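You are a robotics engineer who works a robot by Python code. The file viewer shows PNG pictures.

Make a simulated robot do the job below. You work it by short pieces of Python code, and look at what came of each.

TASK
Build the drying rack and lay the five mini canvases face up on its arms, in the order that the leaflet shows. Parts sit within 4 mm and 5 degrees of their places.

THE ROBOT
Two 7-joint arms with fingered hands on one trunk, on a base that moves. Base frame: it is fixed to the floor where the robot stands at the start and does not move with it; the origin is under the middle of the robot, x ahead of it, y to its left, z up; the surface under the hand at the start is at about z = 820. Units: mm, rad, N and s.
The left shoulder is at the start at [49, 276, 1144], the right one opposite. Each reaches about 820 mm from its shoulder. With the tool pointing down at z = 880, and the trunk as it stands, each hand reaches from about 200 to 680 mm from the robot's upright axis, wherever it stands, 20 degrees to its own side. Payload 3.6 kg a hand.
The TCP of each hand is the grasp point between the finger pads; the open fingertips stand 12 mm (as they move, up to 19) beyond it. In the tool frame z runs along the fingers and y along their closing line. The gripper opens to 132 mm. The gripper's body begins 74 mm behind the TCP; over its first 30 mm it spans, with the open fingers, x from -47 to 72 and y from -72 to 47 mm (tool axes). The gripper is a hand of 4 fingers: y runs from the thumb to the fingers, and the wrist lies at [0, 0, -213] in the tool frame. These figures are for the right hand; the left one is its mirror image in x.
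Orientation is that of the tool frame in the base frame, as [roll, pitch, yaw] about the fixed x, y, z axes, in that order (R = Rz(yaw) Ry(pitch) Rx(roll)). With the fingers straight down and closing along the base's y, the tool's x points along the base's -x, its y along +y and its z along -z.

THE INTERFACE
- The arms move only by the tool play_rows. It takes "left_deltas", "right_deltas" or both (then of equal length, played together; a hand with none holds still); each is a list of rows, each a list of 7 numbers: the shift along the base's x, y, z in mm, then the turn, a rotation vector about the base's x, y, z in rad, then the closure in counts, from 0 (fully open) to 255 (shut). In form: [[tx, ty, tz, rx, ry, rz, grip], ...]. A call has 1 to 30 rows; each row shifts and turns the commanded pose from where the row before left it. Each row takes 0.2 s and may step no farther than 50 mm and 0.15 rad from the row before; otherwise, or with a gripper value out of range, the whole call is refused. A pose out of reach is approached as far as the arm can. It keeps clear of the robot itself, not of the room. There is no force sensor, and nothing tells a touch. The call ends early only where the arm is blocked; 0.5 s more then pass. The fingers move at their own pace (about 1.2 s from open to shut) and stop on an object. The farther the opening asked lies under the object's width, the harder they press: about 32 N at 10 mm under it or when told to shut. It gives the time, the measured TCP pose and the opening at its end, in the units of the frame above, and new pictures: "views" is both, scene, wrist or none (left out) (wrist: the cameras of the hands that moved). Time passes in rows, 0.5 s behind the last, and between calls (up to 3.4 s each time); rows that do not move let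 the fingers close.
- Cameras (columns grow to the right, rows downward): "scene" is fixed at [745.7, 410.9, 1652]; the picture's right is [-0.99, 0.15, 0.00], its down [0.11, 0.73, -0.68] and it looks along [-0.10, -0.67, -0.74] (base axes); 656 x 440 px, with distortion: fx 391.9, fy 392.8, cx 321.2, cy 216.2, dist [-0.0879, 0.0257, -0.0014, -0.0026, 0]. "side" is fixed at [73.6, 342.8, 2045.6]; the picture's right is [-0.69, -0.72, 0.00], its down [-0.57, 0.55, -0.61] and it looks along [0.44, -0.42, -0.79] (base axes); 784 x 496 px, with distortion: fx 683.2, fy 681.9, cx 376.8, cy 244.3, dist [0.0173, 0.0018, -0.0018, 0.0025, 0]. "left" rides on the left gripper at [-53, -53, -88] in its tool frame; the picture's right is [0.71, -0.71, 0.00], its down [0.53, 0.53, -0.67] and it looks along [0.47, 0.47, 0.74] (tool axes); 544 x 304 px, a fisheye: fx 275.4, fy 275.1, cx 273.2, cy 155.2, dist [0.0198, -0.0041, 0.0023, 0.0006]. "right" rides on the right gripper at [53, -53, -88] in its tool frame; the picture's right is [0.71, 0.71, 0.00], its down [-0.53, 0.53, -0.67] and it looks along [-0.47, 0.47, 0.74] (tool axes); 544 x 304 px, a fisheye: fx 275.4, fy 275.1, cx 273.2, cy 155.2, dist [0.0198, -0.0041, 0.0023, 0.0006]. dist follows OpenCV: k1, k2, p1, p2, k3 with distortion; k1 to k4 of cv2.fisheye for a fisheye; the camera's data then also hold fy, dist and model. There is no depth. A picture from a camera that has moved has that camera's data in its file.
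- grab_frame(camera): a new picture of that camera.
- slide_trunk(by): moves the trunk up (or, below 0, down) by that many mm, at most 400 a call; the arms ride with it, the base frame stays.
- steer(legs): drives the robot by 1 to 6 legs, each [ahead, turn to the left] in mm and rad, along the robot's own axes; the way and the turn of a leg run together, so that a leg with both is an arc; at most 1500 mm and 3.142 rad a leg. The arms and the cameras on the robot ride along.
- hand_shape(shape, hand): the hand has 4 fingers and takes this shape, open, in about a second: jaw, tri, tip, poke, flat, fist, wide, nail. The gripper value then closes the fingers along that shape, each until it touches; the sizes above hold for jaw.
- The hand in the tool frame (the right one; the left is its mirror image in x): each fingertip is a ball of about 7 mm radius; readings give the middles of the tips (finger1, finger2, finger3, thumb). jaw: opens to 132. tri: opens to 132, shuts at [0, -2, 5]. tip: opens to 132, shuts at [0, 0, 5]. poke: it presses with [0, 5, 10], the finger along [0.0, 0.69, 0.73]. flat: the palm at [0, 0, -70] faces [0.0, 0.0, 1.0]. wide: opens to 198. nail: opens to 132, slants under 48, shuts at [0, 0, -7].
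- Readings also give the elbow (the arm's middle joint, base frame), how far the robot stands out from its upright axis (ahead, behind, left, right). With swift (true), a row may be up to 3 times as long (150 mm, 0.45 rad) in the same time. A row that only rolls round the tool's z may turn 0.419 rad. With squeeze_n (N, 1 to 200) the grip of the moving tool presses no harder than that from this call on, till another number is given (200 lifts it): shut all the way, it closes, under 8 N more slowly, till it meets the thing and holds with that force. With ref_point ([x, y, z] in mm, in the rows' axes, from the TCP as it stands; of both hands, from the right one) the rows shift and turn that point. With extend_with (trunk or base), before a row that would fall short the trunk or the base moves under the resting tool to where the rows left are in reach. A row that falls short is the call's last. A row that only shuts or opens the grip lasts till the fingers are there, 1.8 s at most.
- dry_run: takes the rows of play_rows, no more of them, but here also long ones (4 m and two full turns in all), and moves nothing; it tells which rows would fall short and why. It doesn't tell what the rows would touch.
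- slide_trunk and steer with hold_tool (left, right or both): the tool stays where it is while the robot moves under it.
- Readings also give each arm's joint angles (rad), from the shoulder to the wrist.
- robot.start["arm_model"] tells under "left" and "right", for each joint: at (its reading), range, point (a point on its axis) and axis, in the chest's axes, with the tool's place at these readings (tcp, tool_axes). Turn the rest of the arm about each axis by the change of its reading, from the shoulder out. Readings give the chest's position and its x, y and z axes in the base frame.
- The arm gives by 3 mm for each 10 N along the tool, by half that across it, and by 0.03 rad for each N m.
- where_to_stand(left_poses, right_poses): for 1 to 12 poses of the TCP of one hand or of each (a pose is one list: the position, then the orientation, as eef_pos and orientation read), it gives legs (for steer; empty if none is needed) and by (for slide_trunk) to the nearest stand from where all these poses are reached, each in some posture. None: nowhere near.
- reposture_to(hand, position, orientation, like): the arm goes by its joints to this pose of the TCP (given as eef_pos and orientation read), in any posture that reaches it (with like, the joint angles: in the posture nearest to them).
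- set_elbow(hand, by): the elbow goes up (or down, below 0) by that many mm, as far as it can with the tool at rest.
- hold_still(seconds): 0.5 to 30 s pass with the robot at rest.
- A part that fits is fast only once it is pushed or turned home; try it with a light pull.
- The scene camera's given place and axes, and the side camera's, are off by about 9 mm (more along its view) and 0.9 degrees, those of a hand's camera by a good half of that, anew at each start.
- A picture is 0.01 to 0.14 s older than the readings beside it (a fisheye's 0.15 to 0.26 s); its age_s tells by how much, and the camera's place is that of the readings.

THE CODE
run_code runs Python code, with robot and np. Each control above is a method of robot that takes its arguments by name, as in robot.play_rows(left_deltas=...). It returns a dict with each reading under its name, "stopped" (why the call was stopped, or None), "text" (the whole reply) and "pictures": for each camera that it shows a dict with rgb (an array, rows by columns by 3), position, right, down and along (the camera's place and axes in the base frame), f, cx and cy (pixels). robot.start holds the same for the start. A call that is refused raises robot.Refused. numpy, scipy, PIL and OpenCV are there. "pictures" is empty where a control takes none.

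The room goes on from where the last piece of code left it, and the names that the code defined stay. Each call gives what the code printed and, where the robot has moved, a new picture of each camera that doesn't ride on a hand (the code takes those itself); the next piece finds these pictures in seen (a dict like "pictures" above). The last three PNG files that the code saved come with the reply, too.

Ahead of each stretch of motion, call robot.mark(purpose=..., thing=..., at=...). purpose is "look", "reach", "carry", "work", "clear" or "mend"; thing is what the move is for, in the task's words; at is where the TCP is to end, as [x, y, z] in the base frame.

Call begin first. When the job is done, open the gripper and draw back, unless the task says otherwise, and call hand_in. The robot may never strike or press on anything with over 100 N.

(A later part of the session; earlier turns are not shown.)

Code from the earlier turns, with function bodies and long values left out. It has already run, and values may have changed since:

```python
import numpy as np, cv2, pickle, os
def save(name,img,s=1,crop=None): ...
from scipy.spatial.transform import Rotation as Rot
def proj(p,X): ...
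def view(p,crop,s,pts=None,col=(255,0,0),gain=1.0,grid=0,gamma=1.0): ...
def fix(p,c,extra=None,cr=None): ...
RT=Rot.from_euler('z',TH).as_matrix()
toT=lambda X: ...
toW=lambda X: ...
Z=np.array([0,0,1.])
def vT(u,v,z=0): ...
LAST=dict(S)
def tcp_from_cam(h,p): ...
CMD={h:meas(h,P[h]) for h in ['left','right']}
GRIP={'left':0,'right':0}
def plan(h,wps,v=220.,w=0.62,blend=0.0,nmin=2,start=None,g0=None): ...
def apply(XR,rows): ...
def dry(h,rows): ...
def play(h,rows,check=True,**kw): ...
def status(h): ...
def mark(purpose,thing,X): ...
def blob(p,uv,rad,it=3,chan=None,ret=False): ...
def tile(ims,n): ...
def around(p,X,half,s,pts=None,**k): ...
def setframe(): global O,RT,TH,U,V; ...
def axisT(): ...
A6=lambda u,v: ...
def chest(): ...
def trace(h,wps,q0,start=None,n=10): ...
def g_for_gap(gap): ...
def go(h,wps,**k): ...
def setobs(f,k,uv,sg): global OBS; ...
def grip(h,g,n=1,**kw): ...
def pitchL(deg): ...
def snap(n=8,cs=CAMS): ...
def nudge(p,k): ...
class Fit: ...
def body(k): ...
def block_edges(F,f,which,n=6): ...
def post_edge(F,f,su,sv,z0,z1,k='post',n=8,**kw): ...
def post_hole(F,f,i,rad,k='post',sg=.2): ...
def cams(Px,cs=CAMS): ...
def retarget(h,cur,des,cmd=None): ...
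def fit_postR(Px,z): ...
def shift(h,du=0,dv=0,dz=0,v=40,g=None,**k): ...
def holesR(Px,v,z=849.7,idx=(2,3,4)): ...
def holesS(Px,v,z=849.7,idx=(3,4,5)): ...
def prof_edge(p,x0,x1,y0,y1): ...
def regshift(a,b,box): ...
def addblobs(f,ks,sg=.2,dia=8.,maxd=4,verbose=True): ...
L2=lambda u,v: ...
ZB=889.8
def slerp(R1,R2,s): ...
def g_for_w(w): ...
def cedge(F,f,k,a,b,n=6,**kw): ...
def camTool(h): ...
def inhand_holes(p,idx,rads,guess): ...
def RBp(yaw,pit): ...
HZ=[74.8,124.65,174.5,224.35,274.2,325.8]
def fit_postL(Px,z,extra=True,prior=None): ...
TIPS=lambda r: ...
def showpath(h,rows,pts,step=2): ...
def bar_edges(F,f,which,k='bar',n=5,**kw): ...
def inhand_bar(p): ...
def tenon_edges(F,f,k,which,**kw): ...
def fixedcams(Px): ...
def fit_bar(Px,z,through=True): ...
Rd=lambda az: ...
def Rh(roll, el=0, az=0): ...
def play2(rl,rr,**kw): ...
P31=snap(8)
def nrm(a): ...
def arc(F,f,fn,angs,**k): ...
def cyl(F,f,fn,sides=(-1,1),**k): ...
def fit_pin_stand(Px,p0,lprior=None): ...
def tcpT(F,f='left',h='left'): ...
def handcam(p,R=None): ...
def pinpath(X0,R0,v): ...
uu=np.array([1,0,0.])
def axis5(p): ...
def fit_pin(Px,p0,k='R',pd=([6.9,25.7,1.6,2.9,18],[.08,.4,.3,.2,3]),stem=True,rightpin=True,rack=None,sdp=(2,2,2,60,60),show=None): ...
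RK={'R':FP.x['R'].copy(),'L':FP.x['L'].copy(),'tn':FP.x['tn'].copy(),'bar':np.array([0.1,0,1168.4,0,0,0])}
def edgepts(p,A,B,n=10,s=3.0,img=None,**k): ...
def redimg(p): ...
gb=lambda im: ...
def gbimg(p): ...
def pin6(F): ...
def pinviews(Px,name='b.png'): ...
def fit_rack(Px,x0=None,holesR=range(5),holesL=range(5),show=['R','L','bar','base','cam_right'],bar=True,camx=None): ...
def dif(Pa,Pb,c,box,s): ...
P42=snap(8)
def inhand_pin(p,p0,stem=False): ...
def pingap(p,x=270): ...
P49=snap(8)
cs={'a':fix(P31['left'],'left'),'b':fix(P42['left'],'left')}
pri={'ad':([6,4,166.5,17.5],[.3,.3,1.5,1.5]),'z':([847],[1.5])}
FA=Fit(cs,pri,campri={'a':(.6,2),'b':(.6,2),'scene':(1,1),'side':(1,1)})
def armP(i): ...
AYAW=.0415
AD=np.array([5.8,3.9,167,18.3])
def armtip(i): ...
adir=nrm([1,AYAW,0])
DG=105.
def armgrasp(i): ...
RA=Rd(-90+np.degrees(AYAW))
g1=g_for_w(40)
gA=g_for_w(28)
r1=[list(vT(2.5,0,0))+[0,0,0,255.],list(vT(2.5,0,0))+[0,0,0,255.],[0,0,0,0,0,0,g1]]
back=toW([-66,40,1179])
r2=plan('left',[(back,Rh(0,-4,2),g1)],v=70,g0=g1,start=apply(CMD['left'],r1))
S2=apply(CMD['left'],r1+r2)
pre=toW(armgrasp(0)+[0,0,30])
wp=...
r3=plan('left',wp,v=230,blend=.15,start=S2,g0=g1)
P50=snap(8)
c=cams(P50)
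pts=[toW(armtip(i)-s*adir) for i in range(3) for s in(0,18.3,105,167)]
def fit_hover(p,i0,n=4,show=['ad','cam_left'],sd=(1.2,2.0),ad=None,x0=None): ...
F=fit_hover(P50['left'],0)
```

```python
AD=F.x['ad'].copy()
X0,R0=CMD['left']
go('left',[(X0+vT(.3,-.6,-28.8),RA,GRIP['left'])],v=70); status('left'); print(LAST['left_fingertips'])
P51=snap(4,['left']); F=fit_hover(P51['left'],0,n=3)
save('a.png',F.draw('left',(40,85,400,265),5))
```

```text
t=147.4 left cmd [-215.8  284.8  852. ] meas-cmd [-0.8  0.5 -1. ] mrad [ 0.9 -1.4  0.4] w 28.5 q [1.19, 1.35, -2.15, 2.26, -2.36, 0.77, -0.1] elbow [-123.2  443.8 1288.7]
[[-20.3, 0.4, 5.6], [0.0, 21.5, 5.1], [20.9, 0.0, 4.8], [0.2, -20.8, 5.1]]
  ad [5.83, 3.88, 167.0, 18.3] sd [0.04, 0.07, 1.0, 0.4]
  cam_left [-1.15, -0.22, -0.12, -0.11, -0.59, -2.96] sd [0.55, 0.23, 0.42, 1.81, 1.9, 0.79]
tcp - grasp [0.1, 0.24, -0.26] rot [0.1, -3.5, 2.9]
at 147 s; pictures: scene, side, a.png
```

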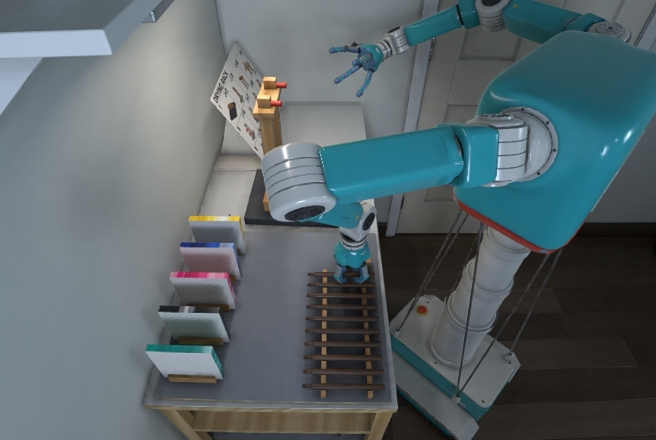

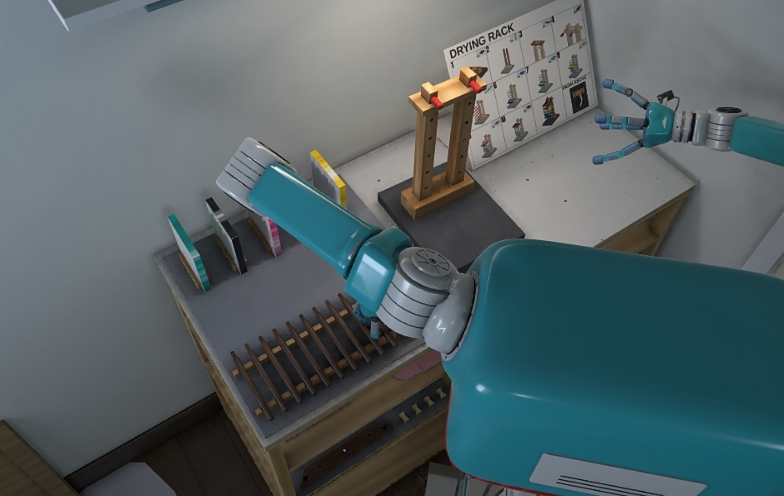

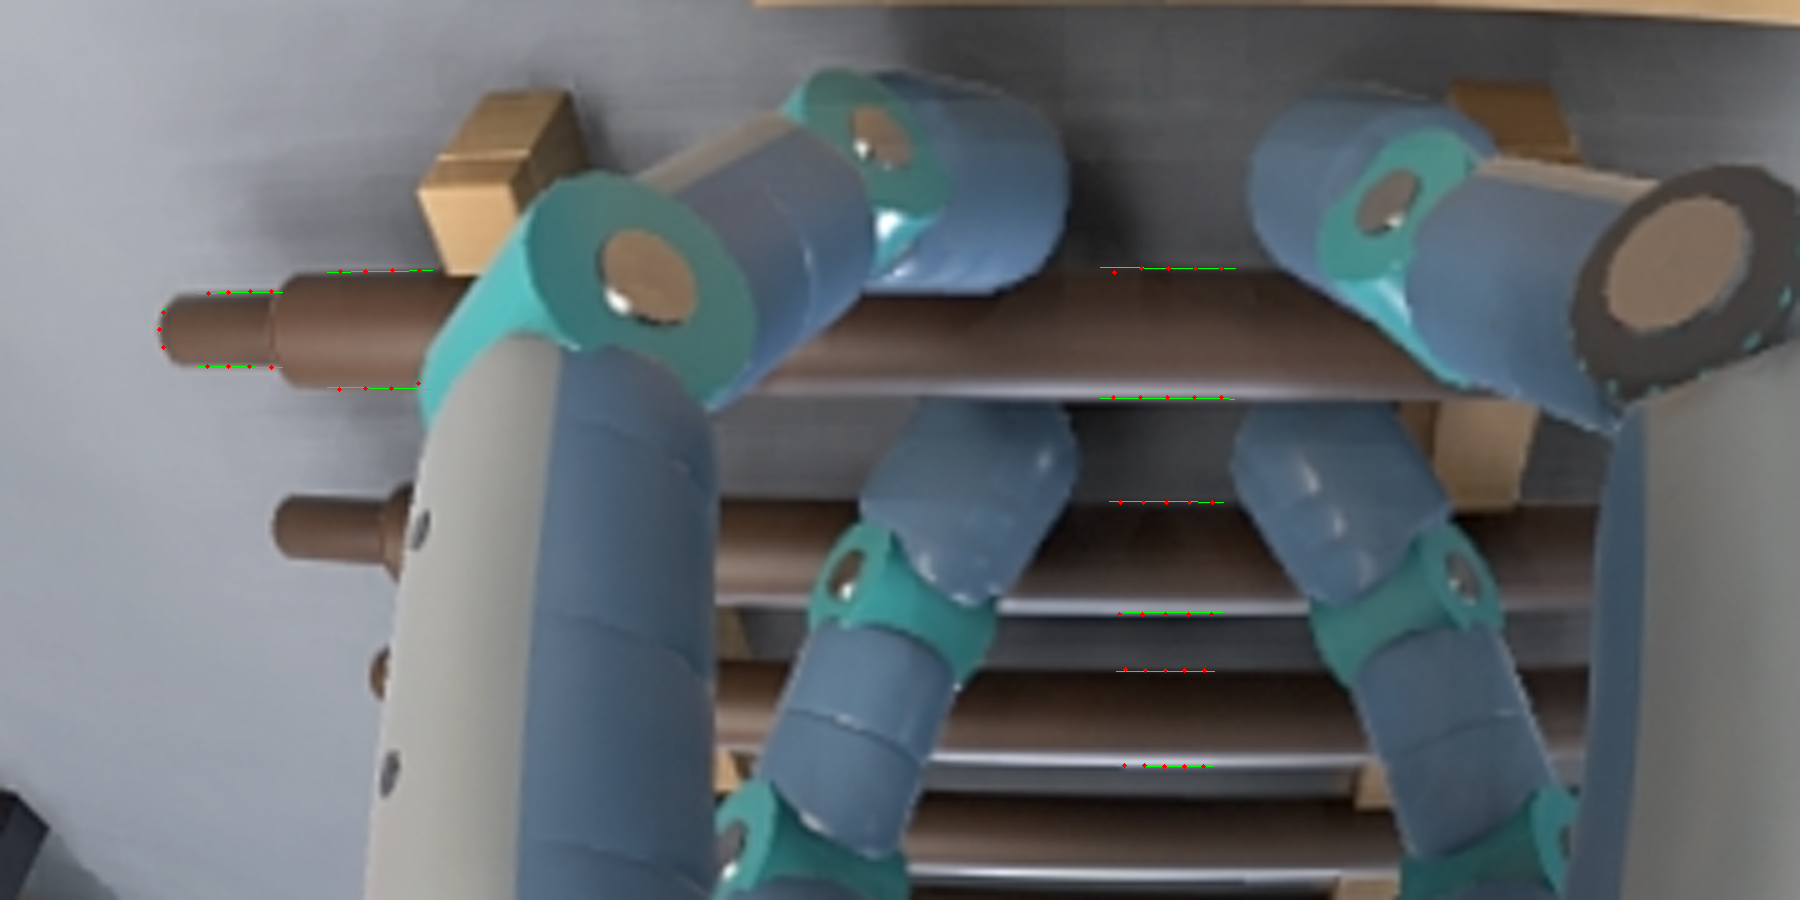

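```python
grip('left',255); status('left'); print(LAST['left_fingertips'])
P52=snap(4,['left'])
RI=Rd(-90)
def inhand_arm(p,a0=None,show=True,sd=(.7,2,2,25,25)):
    """arm pose in a frame with the TCP at the origin and the hand as RI"""
    c=handcam(p,RI); G=Fit({'left':c},{'arm':(a0 if a0 is not None else [105,0,-4,0,0],sd),'ad':(AD,[.03,.03,.3,.15])},campri={'left':(.001,.001)})
    Pq=lambda x,s:x['arm'][:3]-axis5(x['arm'])*s; ax=lambda x:axis5(x['arm']); D=lambda x:x['ad']; s0=G.x['arm'][0]
    cyl(G,'left',lambda x:(Pq(x,3),Pq(x,15),D(x)[1]),n=5,minstr=2); cyl(G,'left',lambda x:(Pq(x,22),Pq(x,36),D(x)[0]),n=5,minstr=2)
    arc(G,'left',lambda x:(Pq(x,.4),ax(x),D(x)[1]-.2),[-30,0,30],sg=.4); arc(G,'left',lambda x:(Pq(x,D(x)[3]),ax(x),D(x)[0]),[-70,-55,55,70],sg=.5,minstr=1.5,smax=2)
    cyl(G,'left',lambda x:(Pq(x,s0-1.2),Pq(x,s0+1.2),D(x)[0]),sides=(1,),n=2,minstr=2); cyl(G,'left',lambda x:(Pq(x,s0-25),Pq(x,s0+25),D(x)[0]),sides=(-1,),n=12,minstr=2,sg=.5)
    G.solve(searches=(5,3,1.5),show=['arm'] if show else []); return G
G=inhand_arm(P52['left'])
save('a.png',G.draw('left',(40,85,500,245),4))
```

```text
t=148.8 left cmd [-215.8  284.8  852. ] meas-cmd [-0.6  0.5 -0.8] mrad [ 0.7 -1.6  0.6] w 18.9 q [1.19, 1.35, -2.15, 2.26, -2.36, 0.77, -0.1] elbow [-123.2  443.8 1288.7]
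[[-12.2, 0.2, 3.1], [-0.5, 13.3, 4.6], [13.5, 0.2, 2.7], [-0.4, -11.6, 2.2]]
  arm [105.24, 0.91, -2.35, 9.11, -11.71] sd [0.53, 0.43, 0.49, 8.97, 9.59]
at 149 s; pictures: scene, side, a.png
```

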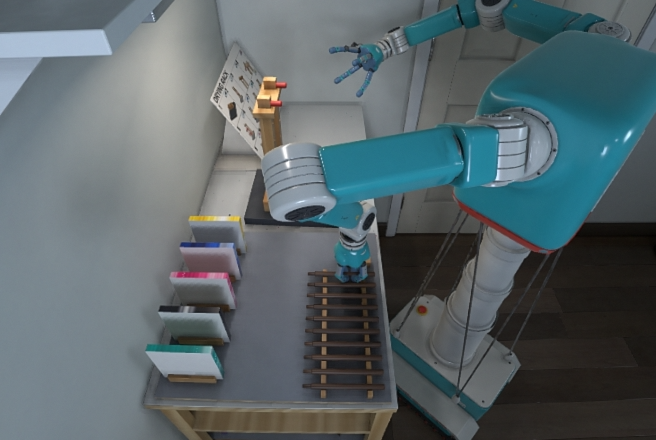

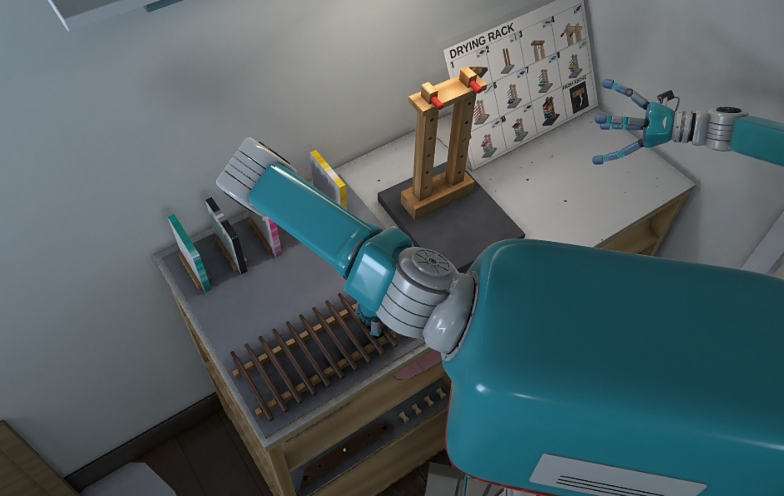

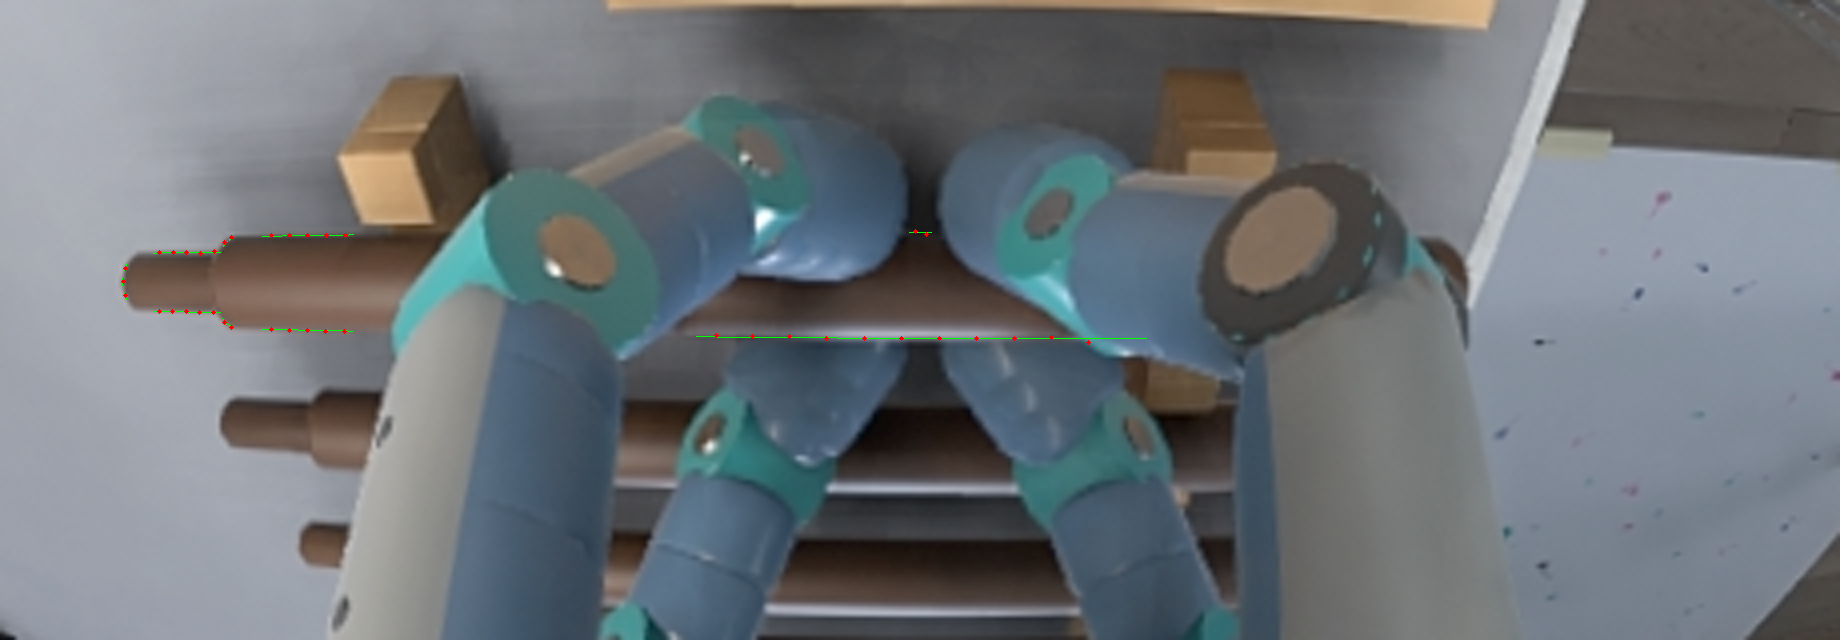

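```python
def holeT(side,lv): return np.array([-14.6,45. if side=='L' else -45.,849.8+HZ[lv]])
def carry_arm(side,lv,tipoff,gap=9,hop=0,dry_only=False):
    X0,R0=CMD['left']; x0=toT(X0); end=holeT(side,lv)-[gap,0,0]-tipoff; z=end[2]
    wp=[(X0+Z*28,R0,255,110)]
    if z>960:  # move forward as the hand rises, the wrist would come too near the shoulder
        f=min(1,(z-900)/150); wp.append((toW([x0[0]+45,x0[1]-(x0[1]-end[1])*.3,900+.45*(z-900)]),slerp(R0,RI,.4),255))
    wp+=[(toW([end[0]-20,end[1]+70,z+4+hop]),RI,255),(toW([end[0]-10,end[1]+(6 if not hop else 12),z+1+hop*.8]),RI,255,150),(toW(end),RI,255,45)]
    rows=plan('left',wp,v=250,blend=.1)
    if dry_only: print(len(rows),dry('left',rows)); showpath('left',rows,np.array([[0,0,0]]),1); return
    mark('carry','an arm',toW(holeT(side,lv)+[18,0,0]-tipoff)); play('left',rows); status('left')
carry_arm('R',0,G.x['arm'][:3],dry_only=True)
carry_arm('R',0,G.x['arm'][:3])
P53=snap(8); G=inhand_arm(P53['left'],G.x['arm']); c=cams(P53)
save('a.png',G.draw('left',(0,0,544,304),3))
save('b.png',tile([around(c['right'],toW(holeT('R',0)-[25,0,0]),(40,35),10,gamma=.7),view(P53['left'],(20,100,130,200),8,gamma=.7)],2))
```

```text
13 every row is in reach
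0 [[-216.0, 285.0, 852.0]]
1 [[-216.0, 285.0, 856.0]]
2 [[-215.0, 281.0, 870.0]]
3 [[-209.0, 257.0, 884.0]]
4 [[-198.0, 214.0, 894.0]]
5 [[-186.0, 168.0, 903.0]]
6 [[-174.0, 123.0, 912.0]]
7 [[-163.0, 78.0, 920.0]]
8 [[-152.0, 35.0, 928.0]]
9 [[-145.0, 1.0, 930.0]]
10 [[-141.0, -25.0, 929.0]]
11 [[-135.0, -41.0, 928.0]]
12 [[-130.0, -45.0, 927.0]]
13 [[-129.0, -46.0, 927.0]]
t=151.9 left cmd [-128.8  -45.9  927. ] meas-cmd [-0.5  1.  -0.3] mrad [-0.4 -3.   3.5] w 18.8 q [1.47, 0.63, -1.8, 1.3, -1.41, 1.05, -0.71] elbow [-141.8  207.5 1282.9]
  arm [105.84, 1.18, -2.05, 5.78, -3.93] sd [0.56, 0.45, 0.51, 8.8, 9.47]
at 152 s; pictures: scene, side, a.png, b.png
```

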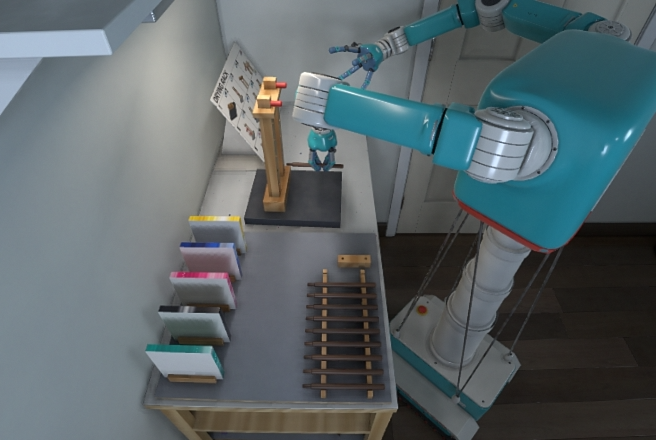

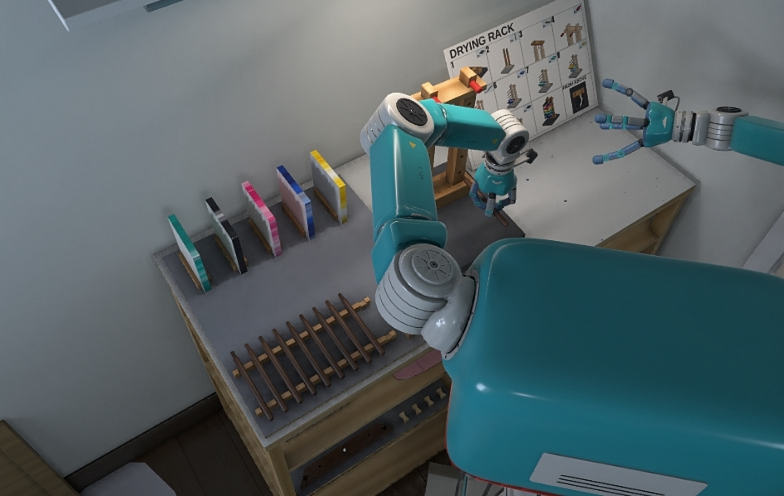

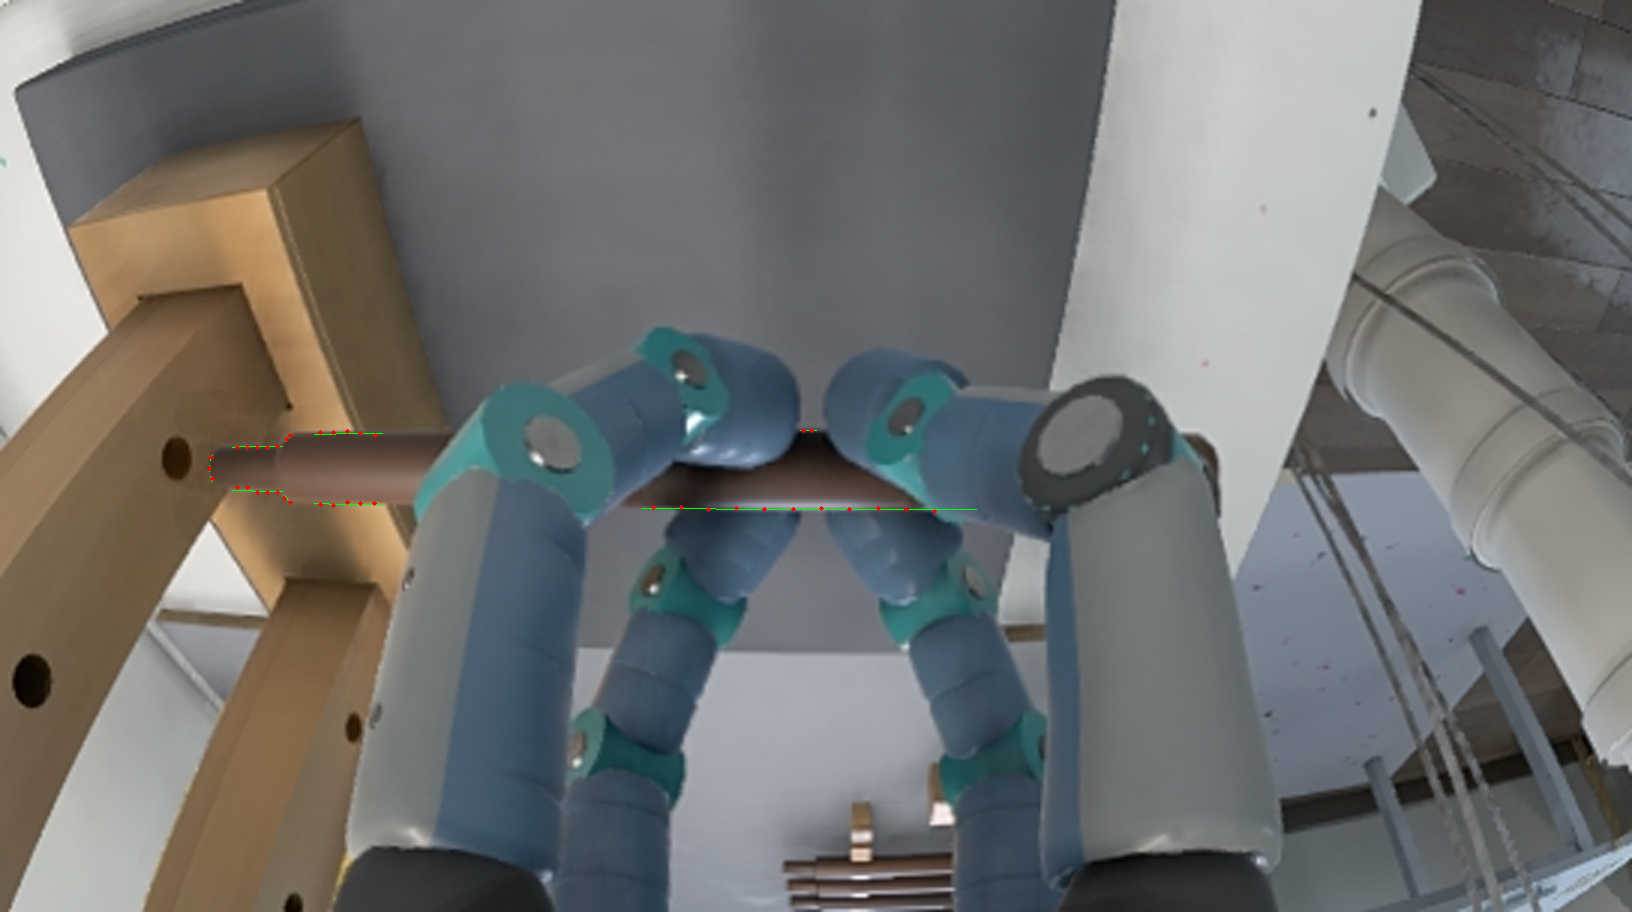

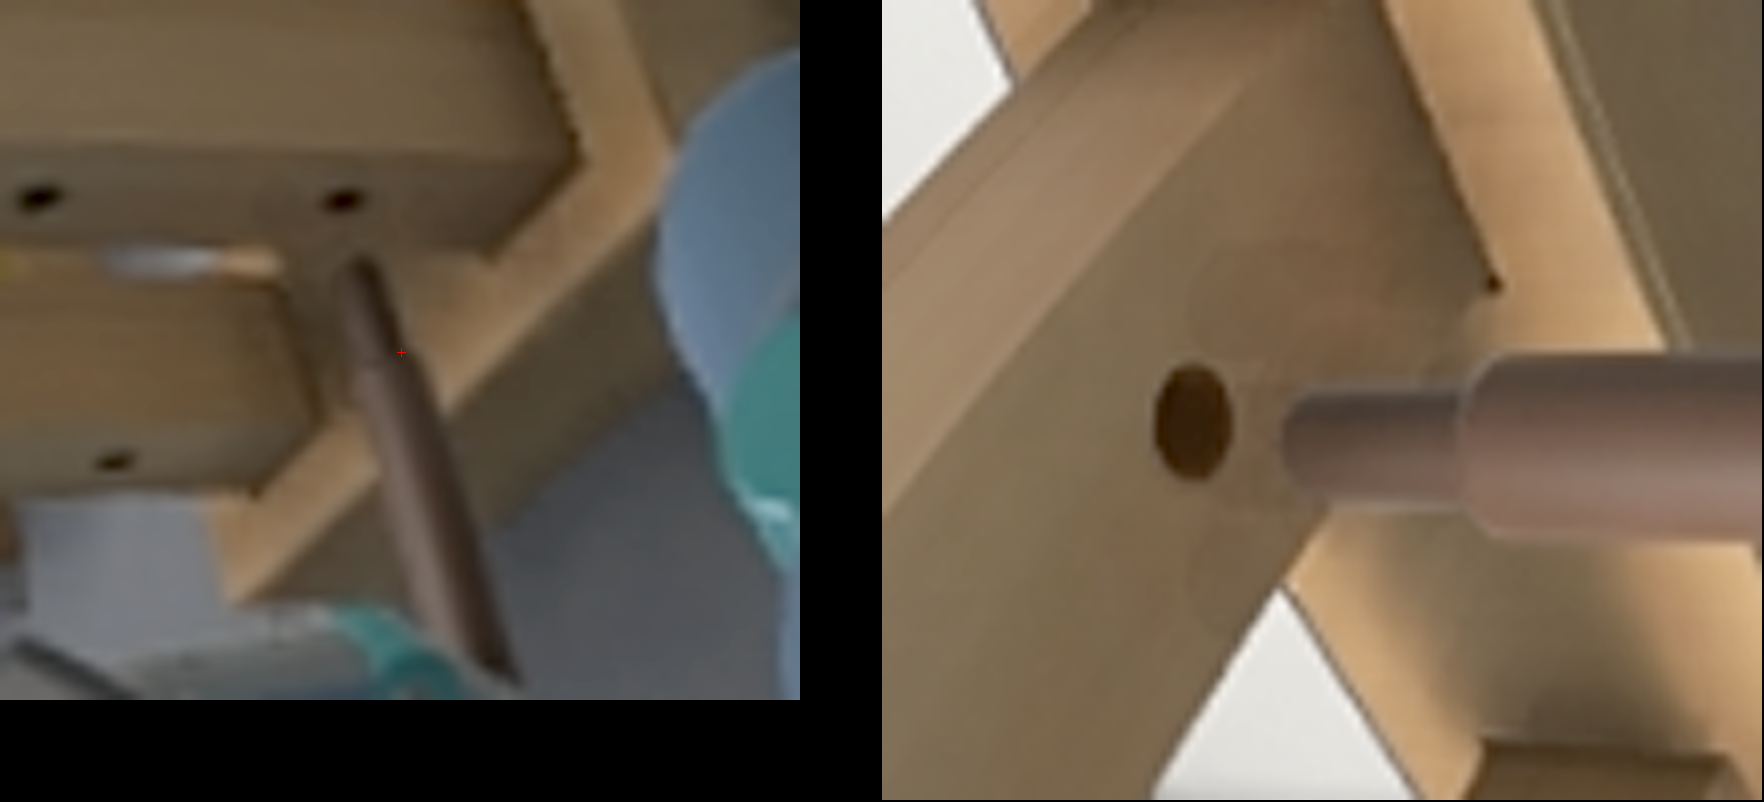

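```python
DONE=set()
def fit_arm(Px,side,lv,inh,rk=None,ring=True,cam0=None,others=('right','scene','side'),show=['arm','cam_left'],spig=True,sdr=(.5,.3,.1,1.5,4,8)):
    rk=rk or RK; cs=cams(Px,['left','right']); cs.update(fixedcams(Px))
    F=Fit(cs,{'arm':([0,0,0,0,0],[3,3,3,30,30]),'ad':(AD,[.03,.03,.3,.15]),'R':(rk['R'],sdr),'L':(rk['L'],sdr),'pw':([14.93],[.03]),'blk':([30.05,79.9,16.05],[.1,.15,.1]),'hr':([4.0],[.15]),'rr':([5.8,5.8,5.8],[.7,.7,.7])},campri={'left':(1.3,3),'right':(1.2,3),'scene':(.25,.25),'side':(.25,.25)})
    if cam0 is not None: F.x['cam_left']=np.array(cam0,float)
    B_=body(side); hole=lambda x:B_(x,(-15,0,HZ[lv])); c=F.cam('left'); oth='L' if side=='R' else 'R'
    # 1) camera from the rack alone
    F.edge('left',lambda x:(B_(x,(-15,15,HZ[lv]+28)),B_(x,(-15,15,HZ[lv]+62))),n=8,minstr=2); F.edge('left',lambda x:(B_(x,(15,-15,HZ[lv]+(0 if lv==0 else -25))),B_(x,(15,-15,HZ[lv]+32))),n=8,minstr=2)
    F.edge('left',lambda x:(B_(x,(-15,-15,HZ[lv]-(15 if lv==0 else 40))),B_(x,(-15,-15,HZ[lv]+38))),n=10,minstr=1.2,smax=3)
    if lv<4: arc(F,'left',lambda x:(B_(x,(-15,0,HZ[lv+1])),uu,x['hr'][0]),range(0,360,45),sg=.3)
    if ring: arc(F,'left',lambda x:(hole(x),uu,x['hr'][0]),range(0,360,30) if ring is True else ring,sg=.25,minstr=2)
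    if side=='R':
        block_edges(F,'left','right'); F.edge('left',lambda x:((-x['blk'][0],-76,ZB),(-x['blk'][0],-45,ZB)),n=4,smax=3); F.edge('left',lambda x:((x['blk'][0],-76,ZB),(x['blk'][0],-55,ZB)),n=3,smax=3)
        for i in (lv,lv+1):
            if i<5 and ('L',i) not in DONE:
                q=proj(c,toW(body('L')(F.x,(-15,0,HZ[i]))))[0]
                if q[1]<292: arc(F,'left',lambda x,i=i:(body('L')(x,(-15,0,HZ[i])),uu,x['hr'][0]),range(0,360,60),sg=.35,smax=3)
    for kk in 'LR':
        for i in range(5):
            if (kk,i) not in DONE and (kk=='R' or i>lv or side=='R') and not(kk==side and i==lv and ring is not True): post_hole(F,'right',i,4.2 if kk=='R' else 3.5,k=kk)
    post_edge(F,'right',1,-1,70,290,k='R',n=10); block_edges(F,'right','right'); post_edge(F,'right',-1,-1,70,290,k='R',n=10,minstr=2,smax=2)
    F.solve(searches=(6,4,2.5),show=[])
    X,R=tcpT(F); Q=RT.T@R@RI.T@RT; tip=X+Q@inh[:3]; d=Q@axis5(inh)
    F.pri['arm']=(np.r_[tip,d[1]*1e3,d[2]*1e3],[1.5,1.5,1.5,12,12]); F.x['arm']=F.pri['arm'][0].copy(); F.pred=F.x['arm'].copy()
    Pq=lambda x,s:x['arm'][:3]-axis5(x['arm'])*s; ax=lambda x:axis5(x['arm']); D=lambda x:x['ad']; s0=inh[0]
    if spig:
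        cyl(F,'left',lambda x:(Pq(x,3 if spig is True else spig),Pq(x,14),D(x)[1]),n=5,minstr=1.5)
        if spig is True: arc(F,'left',lambda x:(Pq(x,.4),ax(x),D(x)[1]-.2),[-30,0,30],sg=.4,minstr=1.5)
    cyl(F,'left',lambda x:(Pq(x,22),Pq(x,36),D(x)[0]),n=5,minstr=2); arc(F,'left',lambda x:(Pq(x,D(x)[3]),ax(x),D(x)[0]),[-70,-55,55,70],sg=.5,minstr=1.5,smax=2)
    cyl(F,'left',lambda x:(Pq(x,s0-1.2),Pq(x,s0+1.2),D(x)[0]),sides=(1,),n=2,minstr=2); cyl(F,'left',lambda x:(Pq(x,s0-25),Pq(x,s0+25),D(x)[0]),sides=(-1,),n=12,minstr=2,sg=.5)
    for j,f in enumerate(('right','scene','side')):
        if f in others:
            cyl(F,f,lambda x,j=j:(Pq(x,22),Pq(x,62),x['rr'][j]),n=5,minstr=2,sg=.6,smax=1.6); cyl(F,f,lambda x,j=j:(Pq(x,145),Pq(x,163),x['rr'][j]),n=3,minstr=2,sg=.6,smax=1.6)
    F.solve(searches=(3,2,1.5),show=show)
    F.H=hole(F.x); F.tip=F.x['arm'][:3].copy(); F.d=F.tip-F.H
    print('hole',F.H.round(2).tolist(),'tip-hole',F.d.round(2).tolist(),'(pred',(F.pred[:3]-F.H).round(2).tolist(),') tcp',tcpT(F)[0].round(1).tolist(),side,F.x[side].round(1).tolist())
    return F
def drawarm(F,name='b.png'):
    ims=[]
    for f,h,s in (('right',(32,32),7),('scene',(32,16),7),('side',(32,32),7)):
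        u_,v_=proj(F.cam(f),toW(F.tip-[45 if f=='right' else 80,0,0]))[0].astype(int); ims.append(F.draw(f,(u_-h[0],v_-h[1],u_+h[0],v_+h[1]),s,gamma=.7))
    save(name,tile(ims,3)); save('a.png',F.draw('left',(0,30,300,304),4))
inhand_arm(P51['left'])
F=fit_arm(P53,'R',0,G.x['arm'],others=()); F=fit_arm(P53,'R',0,G.x['arm'],others=('right',)); F=fit_arm(P53,'R',0,G.x['arm'],others=('scene',)); F=fit_arm(P53,'R',0,G.x['arm'],others=('side',)); F=fit_arm(P53,'R',0,G.x['arm']); drawarm(F)
```

```text
arm [105.16, -0.4, -4.62, -0.7, -6.0] sd [0.54, 0.43, 0.5, 8.41, 9.35]
  arm [-23.45, -41.61, 923.11, 8.75, -3.16] sd [0.73, 0.57, 0.63, 6.56, 7.04]
  cam_left [0.68, 0.29, 1.9, -1.29, 1.19, 0.6] sd [0.36, 0.42, 0.31, 1.85, 2.11, 2.13]
hole [-14.96, -45.1, 924.58] tip-hole [-8.49, 3.49, -1.47] (pred [-9.36, 2.87, -0.71] ) tcp [-130.2, -43.8, 925.8] R [-0.0, -45.1, 849.8, 0.3, 1.0, 0.7]
  arm [-23.58, -41.74, 923.27, 6.79, 0.37] sd [0.67, 0.54, 0.57, 6.3, 6.19]
  cam_left [0.71, 0.18, 1.9, -1.57, 1.03, -0.03] sd [0.36, 0.38, 0.31, 1.8, 2.1, 1.95]
hole [-14.96, -45.11, 924.58] tip-hole [-8.62, 3.37, -1.31] (pred [-9.36, 2.88, -0.71] ) tcp [-130.2, -43.8, 925.7] R [-0.0, -45.1, 849.8, 0.3, 1.1, 1.1]
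  arm [-24.34, -42.37, 923.89, 7.3, -1.98] sd [0.56, 0.43, 0.47, 4.33, 4.59]
  cam_left [0.68, 0.28, 1.84, -1.36, 1.31, 0.59] sd [0.36, 0.42, 0.3, 1.85, 2.1, 2.13]
hole [-14.94, -45.11, 924.59] tip-hole [-9.4, 2.74, -0.7] (pred [-9.39, 2.89, -0.72] ) tcp [-130.2, -43.8, 925.8] R [-0.0, -45.1, 849.8, 0.3, 1.1, 0.8]
  arm [-24.41, -42.39, 923.96, 10.57, -4.51] sd [0.56, 0.43, 0.48, 3.85, 4.4]
  cam_left [0.65, 0.25, 1.83, -1.36, 1.41, 0.47] sd [0.36, 0.42, 0.3, 1.85, 2.1, 2.13]
hole [-14.94, -45.12, 924.59] tip-hole [-9.47, 2.74, -0.62] (pred [-9.38, 2.9, -0.71] ) tcp [-130.2, -43.8, 925.8] R [-0.0, -45.1, 849.8, 0.3, 1.0, 0.9]
  arm [-24.76, -42.74, 924.27, 8.02, 0.33] sd [0.48, 0.36, 0.39, 3.34, 3.53]
  cam_left [0.71, 0.0, 1.81, -1.97, 1.15, -0.84] sd [0.36, 0.36, 0.3, 1.78, 2.1, 1.88]
hole [-14.96, -45.16, 924.59] tip-hole [-9.8, 2.43, -0.33] (pred [-9.36, 2.94, -0.72] ) tcp [-130.2, -44.0, 925.7] R [-0.1, -45.1, 849.8, 0.3, 1.3, 1.8]
at 152 s; pictures: b.png, a.png
```

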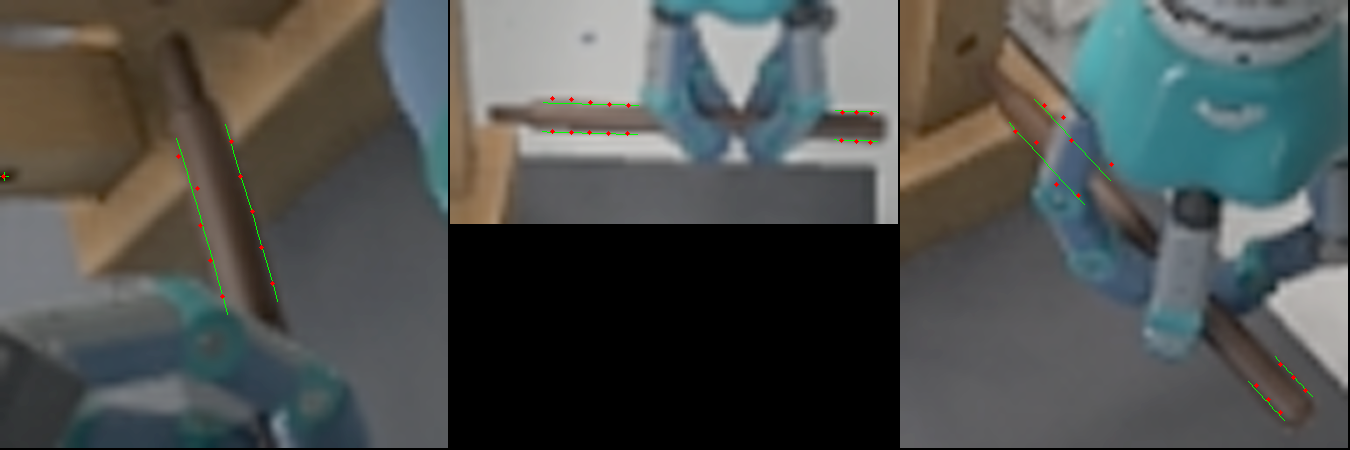

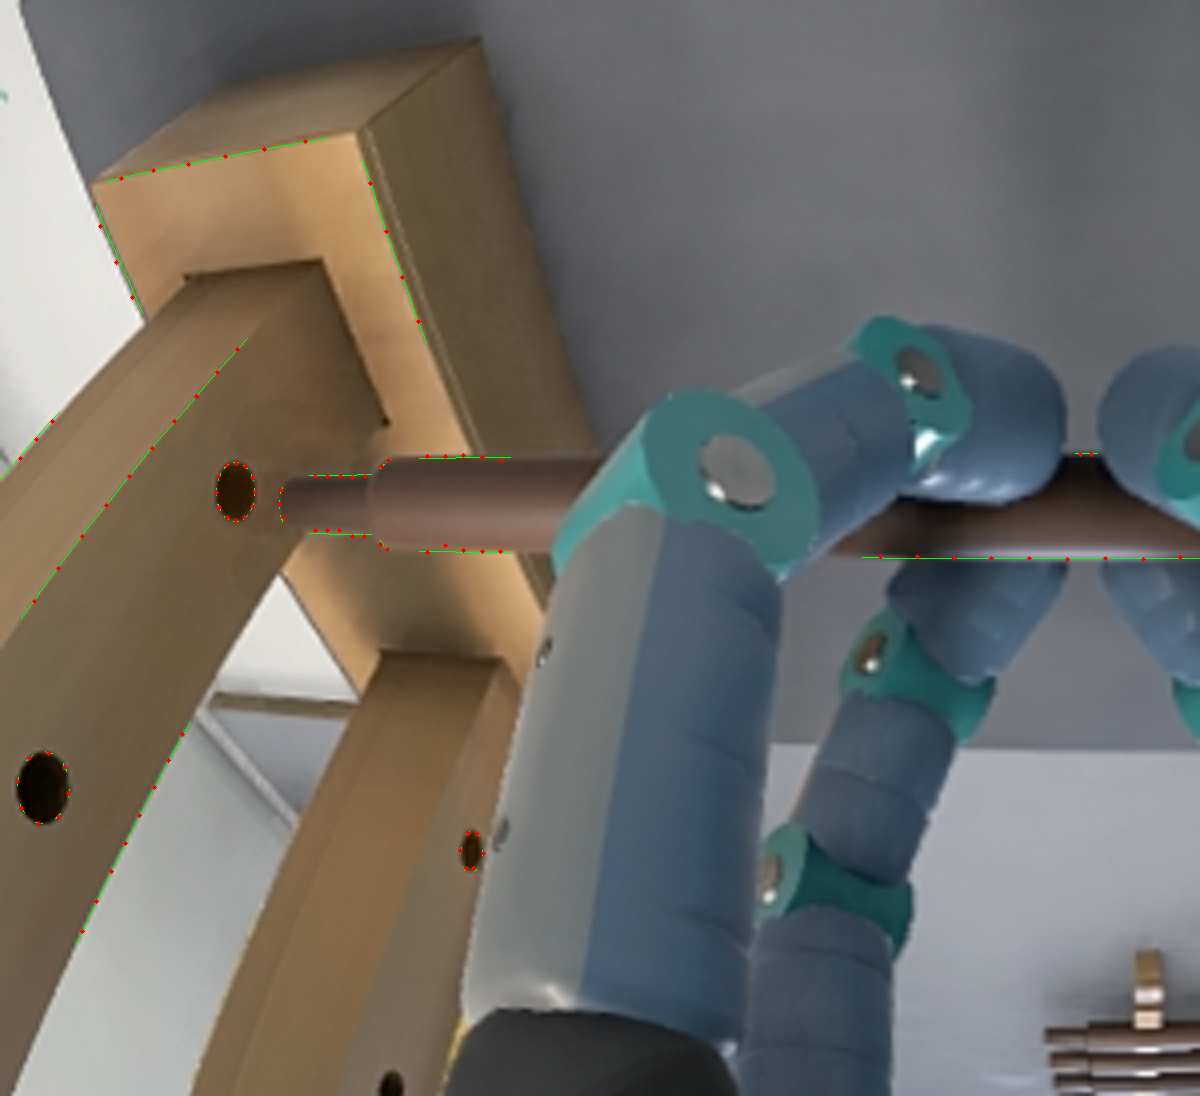

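```python
def arm6(F): return np.r_[F.tip,0,-F.x['arm'][4],F.x['arm'][3]]
def inh_from(F):
    X,R=tcpT(F); Q=RT.T@R@RI.T@RT; t=Q.T@(F.tip-X); d=Q.T@axis5(F.x['arm']); return np.r_[t,d[1]*1e3,d[2]*1e3]
INH=inh_from(F); print(INH.round(2))
X,R=retarget('left',arm6(F),np.r_[F.H+[-3,0,0],0,0,0])
go('left',[(X,R,255)],v=25); status('left')
P54=snap(8)
F=fit_arm(P54,'R',0,INH,ring=[-150,-120,-90,-60,60,90,120,150,180],others=('right','scene')); print(inh_from(F).round(2)); drawarm(F)
save('a.png',F.draw('left',(30,115,120,185),14))
```

```text
[105.5   0.8  -1.7   3.8  -2.2]
t=152.8 left cmd [-122.1  -47.5  927.3] meas-cmd [-0.6 -0.3  0. ] mrad [ 0.6 -1.5  2.8] w 18.8 q [1.46, 0.63, -1.79, 1.26, -1.4, 1.06, -0.75] elbow [-139.2  209.7 1278.7]
  arm [-18.27, -45.68, 925.24, -5.8, 7.16] sd [0.52, 0.4, 0.43, 4.26, 4.22]
  cam_left [1.19, 0.9, 1.28, -1.49, 0.86, -2.44] sd [0.37, 0.37, 0.32, 2.06, 2.25, 1.9]
hole [-14.71, -45.04, 924.62] tip-hole [-3.56, -0.64, 0.62] (pred [-3.55, -0.34, 0.22] ) tcp [-123.7, -45.8, 926.4] R [0.2, -45.0, 849.8, -0.1, 1.8, 5.9]
[105.4   0.5  -1.4  -2.4   4.9]
at 153 s; pictures: scene, side, b.png, a.png
```

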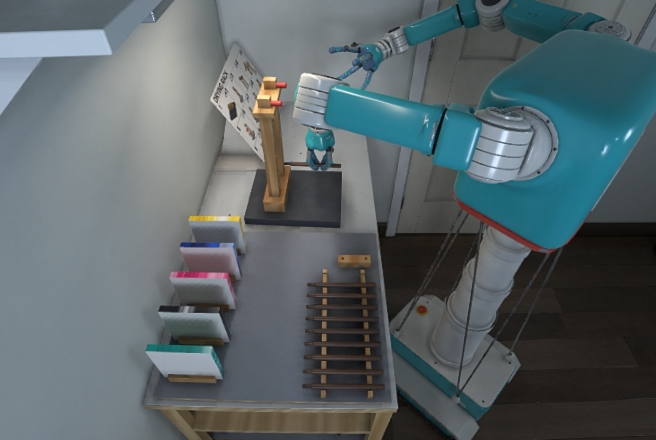

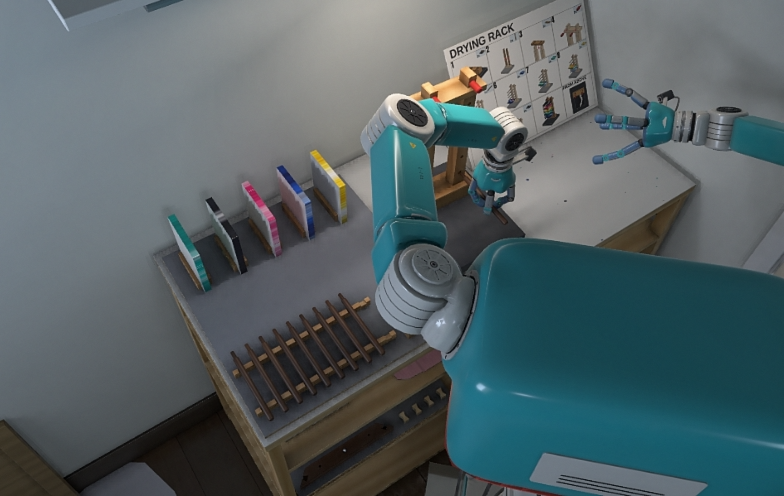

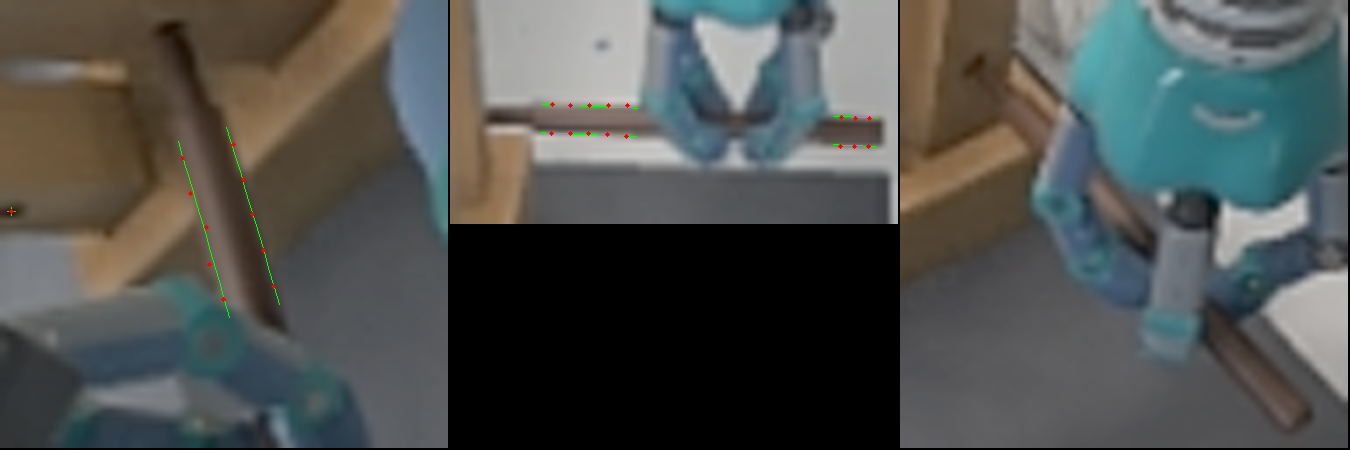

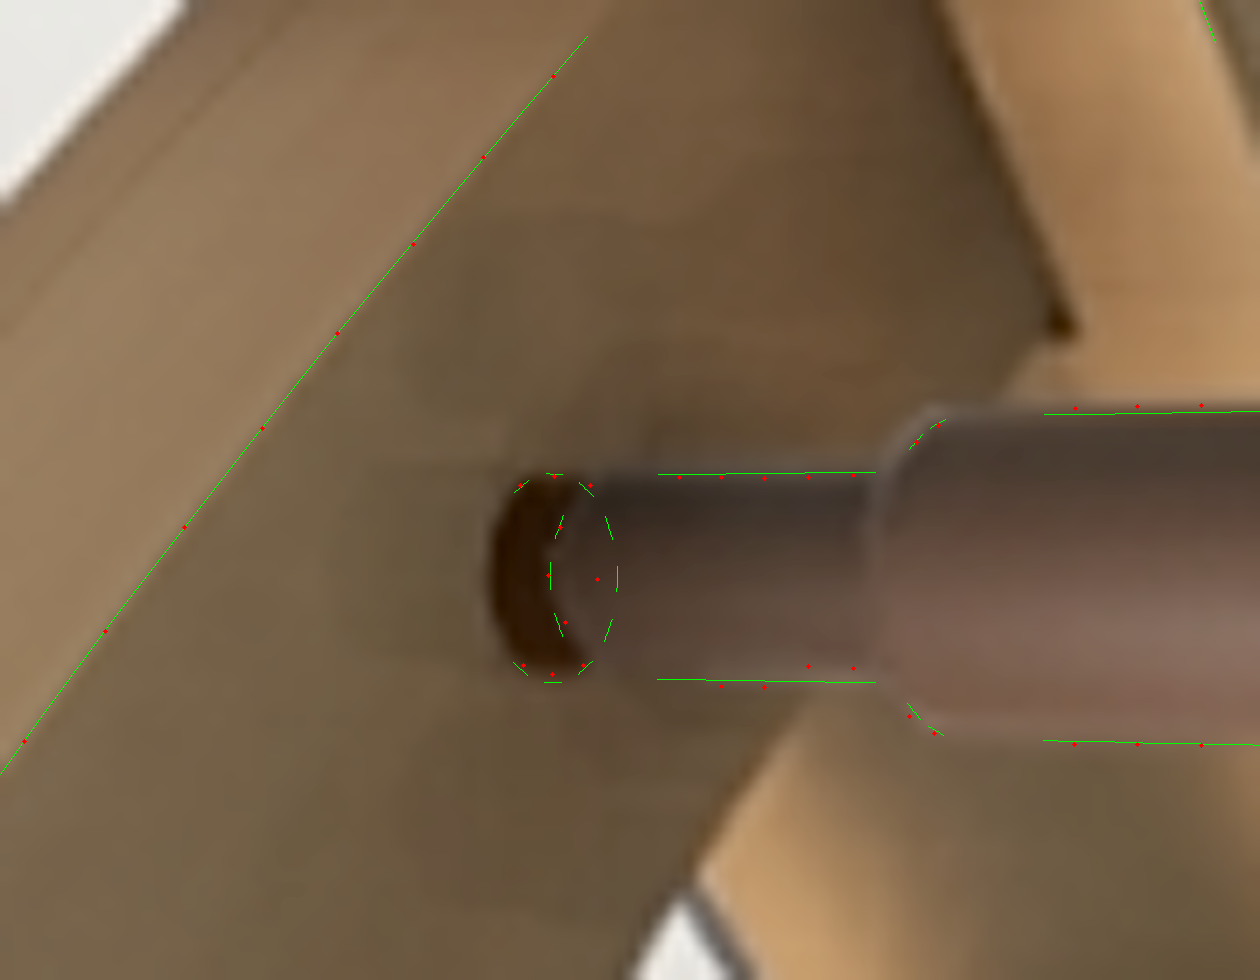

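```python
mark('work','an arm',toW([-102,-45.5,926.5]))
shift('left',du=8.5,dv=.3,dz=-.3,v=14); status('left')
P55=snap(8)
F=fit_arm(P55,'R',0,INH,ring=False,spig=8,others=('right','scene')); print(inh_from(F).round(2)); drawarm(F)
save('a.png',F.draw('left',(30,115,120,185),14))
```

```text
t=153.8 left cmd [-113.6  -47.2  927. ] meas-cmd [-0.6  1.3 -0.3] mrad [ 0.4 -2.9  4.1] w 18.8 q [1.46, 0.63, -1.79, 1.23, -1.39, 1.06, -0.78] elbow [-143.2  208.7 1278.1]
  arm [-12.39, -45.46, 924.8, -4.49, 9.55] sd [0.54, 0.42, 0.45, 4.42, 4.43]
  cam_left [2.91, 0.21, 0.3, -1.08, 0.98, -2.04] sd [0.36, 0.38, 0.34, 2.24, 2.33, 1.94]
hole [-14.32, -45.06, 924.62] tip-hole [1.94, -0.4, 0.18] (pred [2.99, 0.03, -0.69] ) tcp [-117.2, -45.8, 925.8] R [0.4, -44.9, 849.8, 0.2, 3.3, 7.8]
[104.8   0.6  -1.2  -2.5   7.7]
at 154 s; pictures: scene, side, b.png, a.png
```

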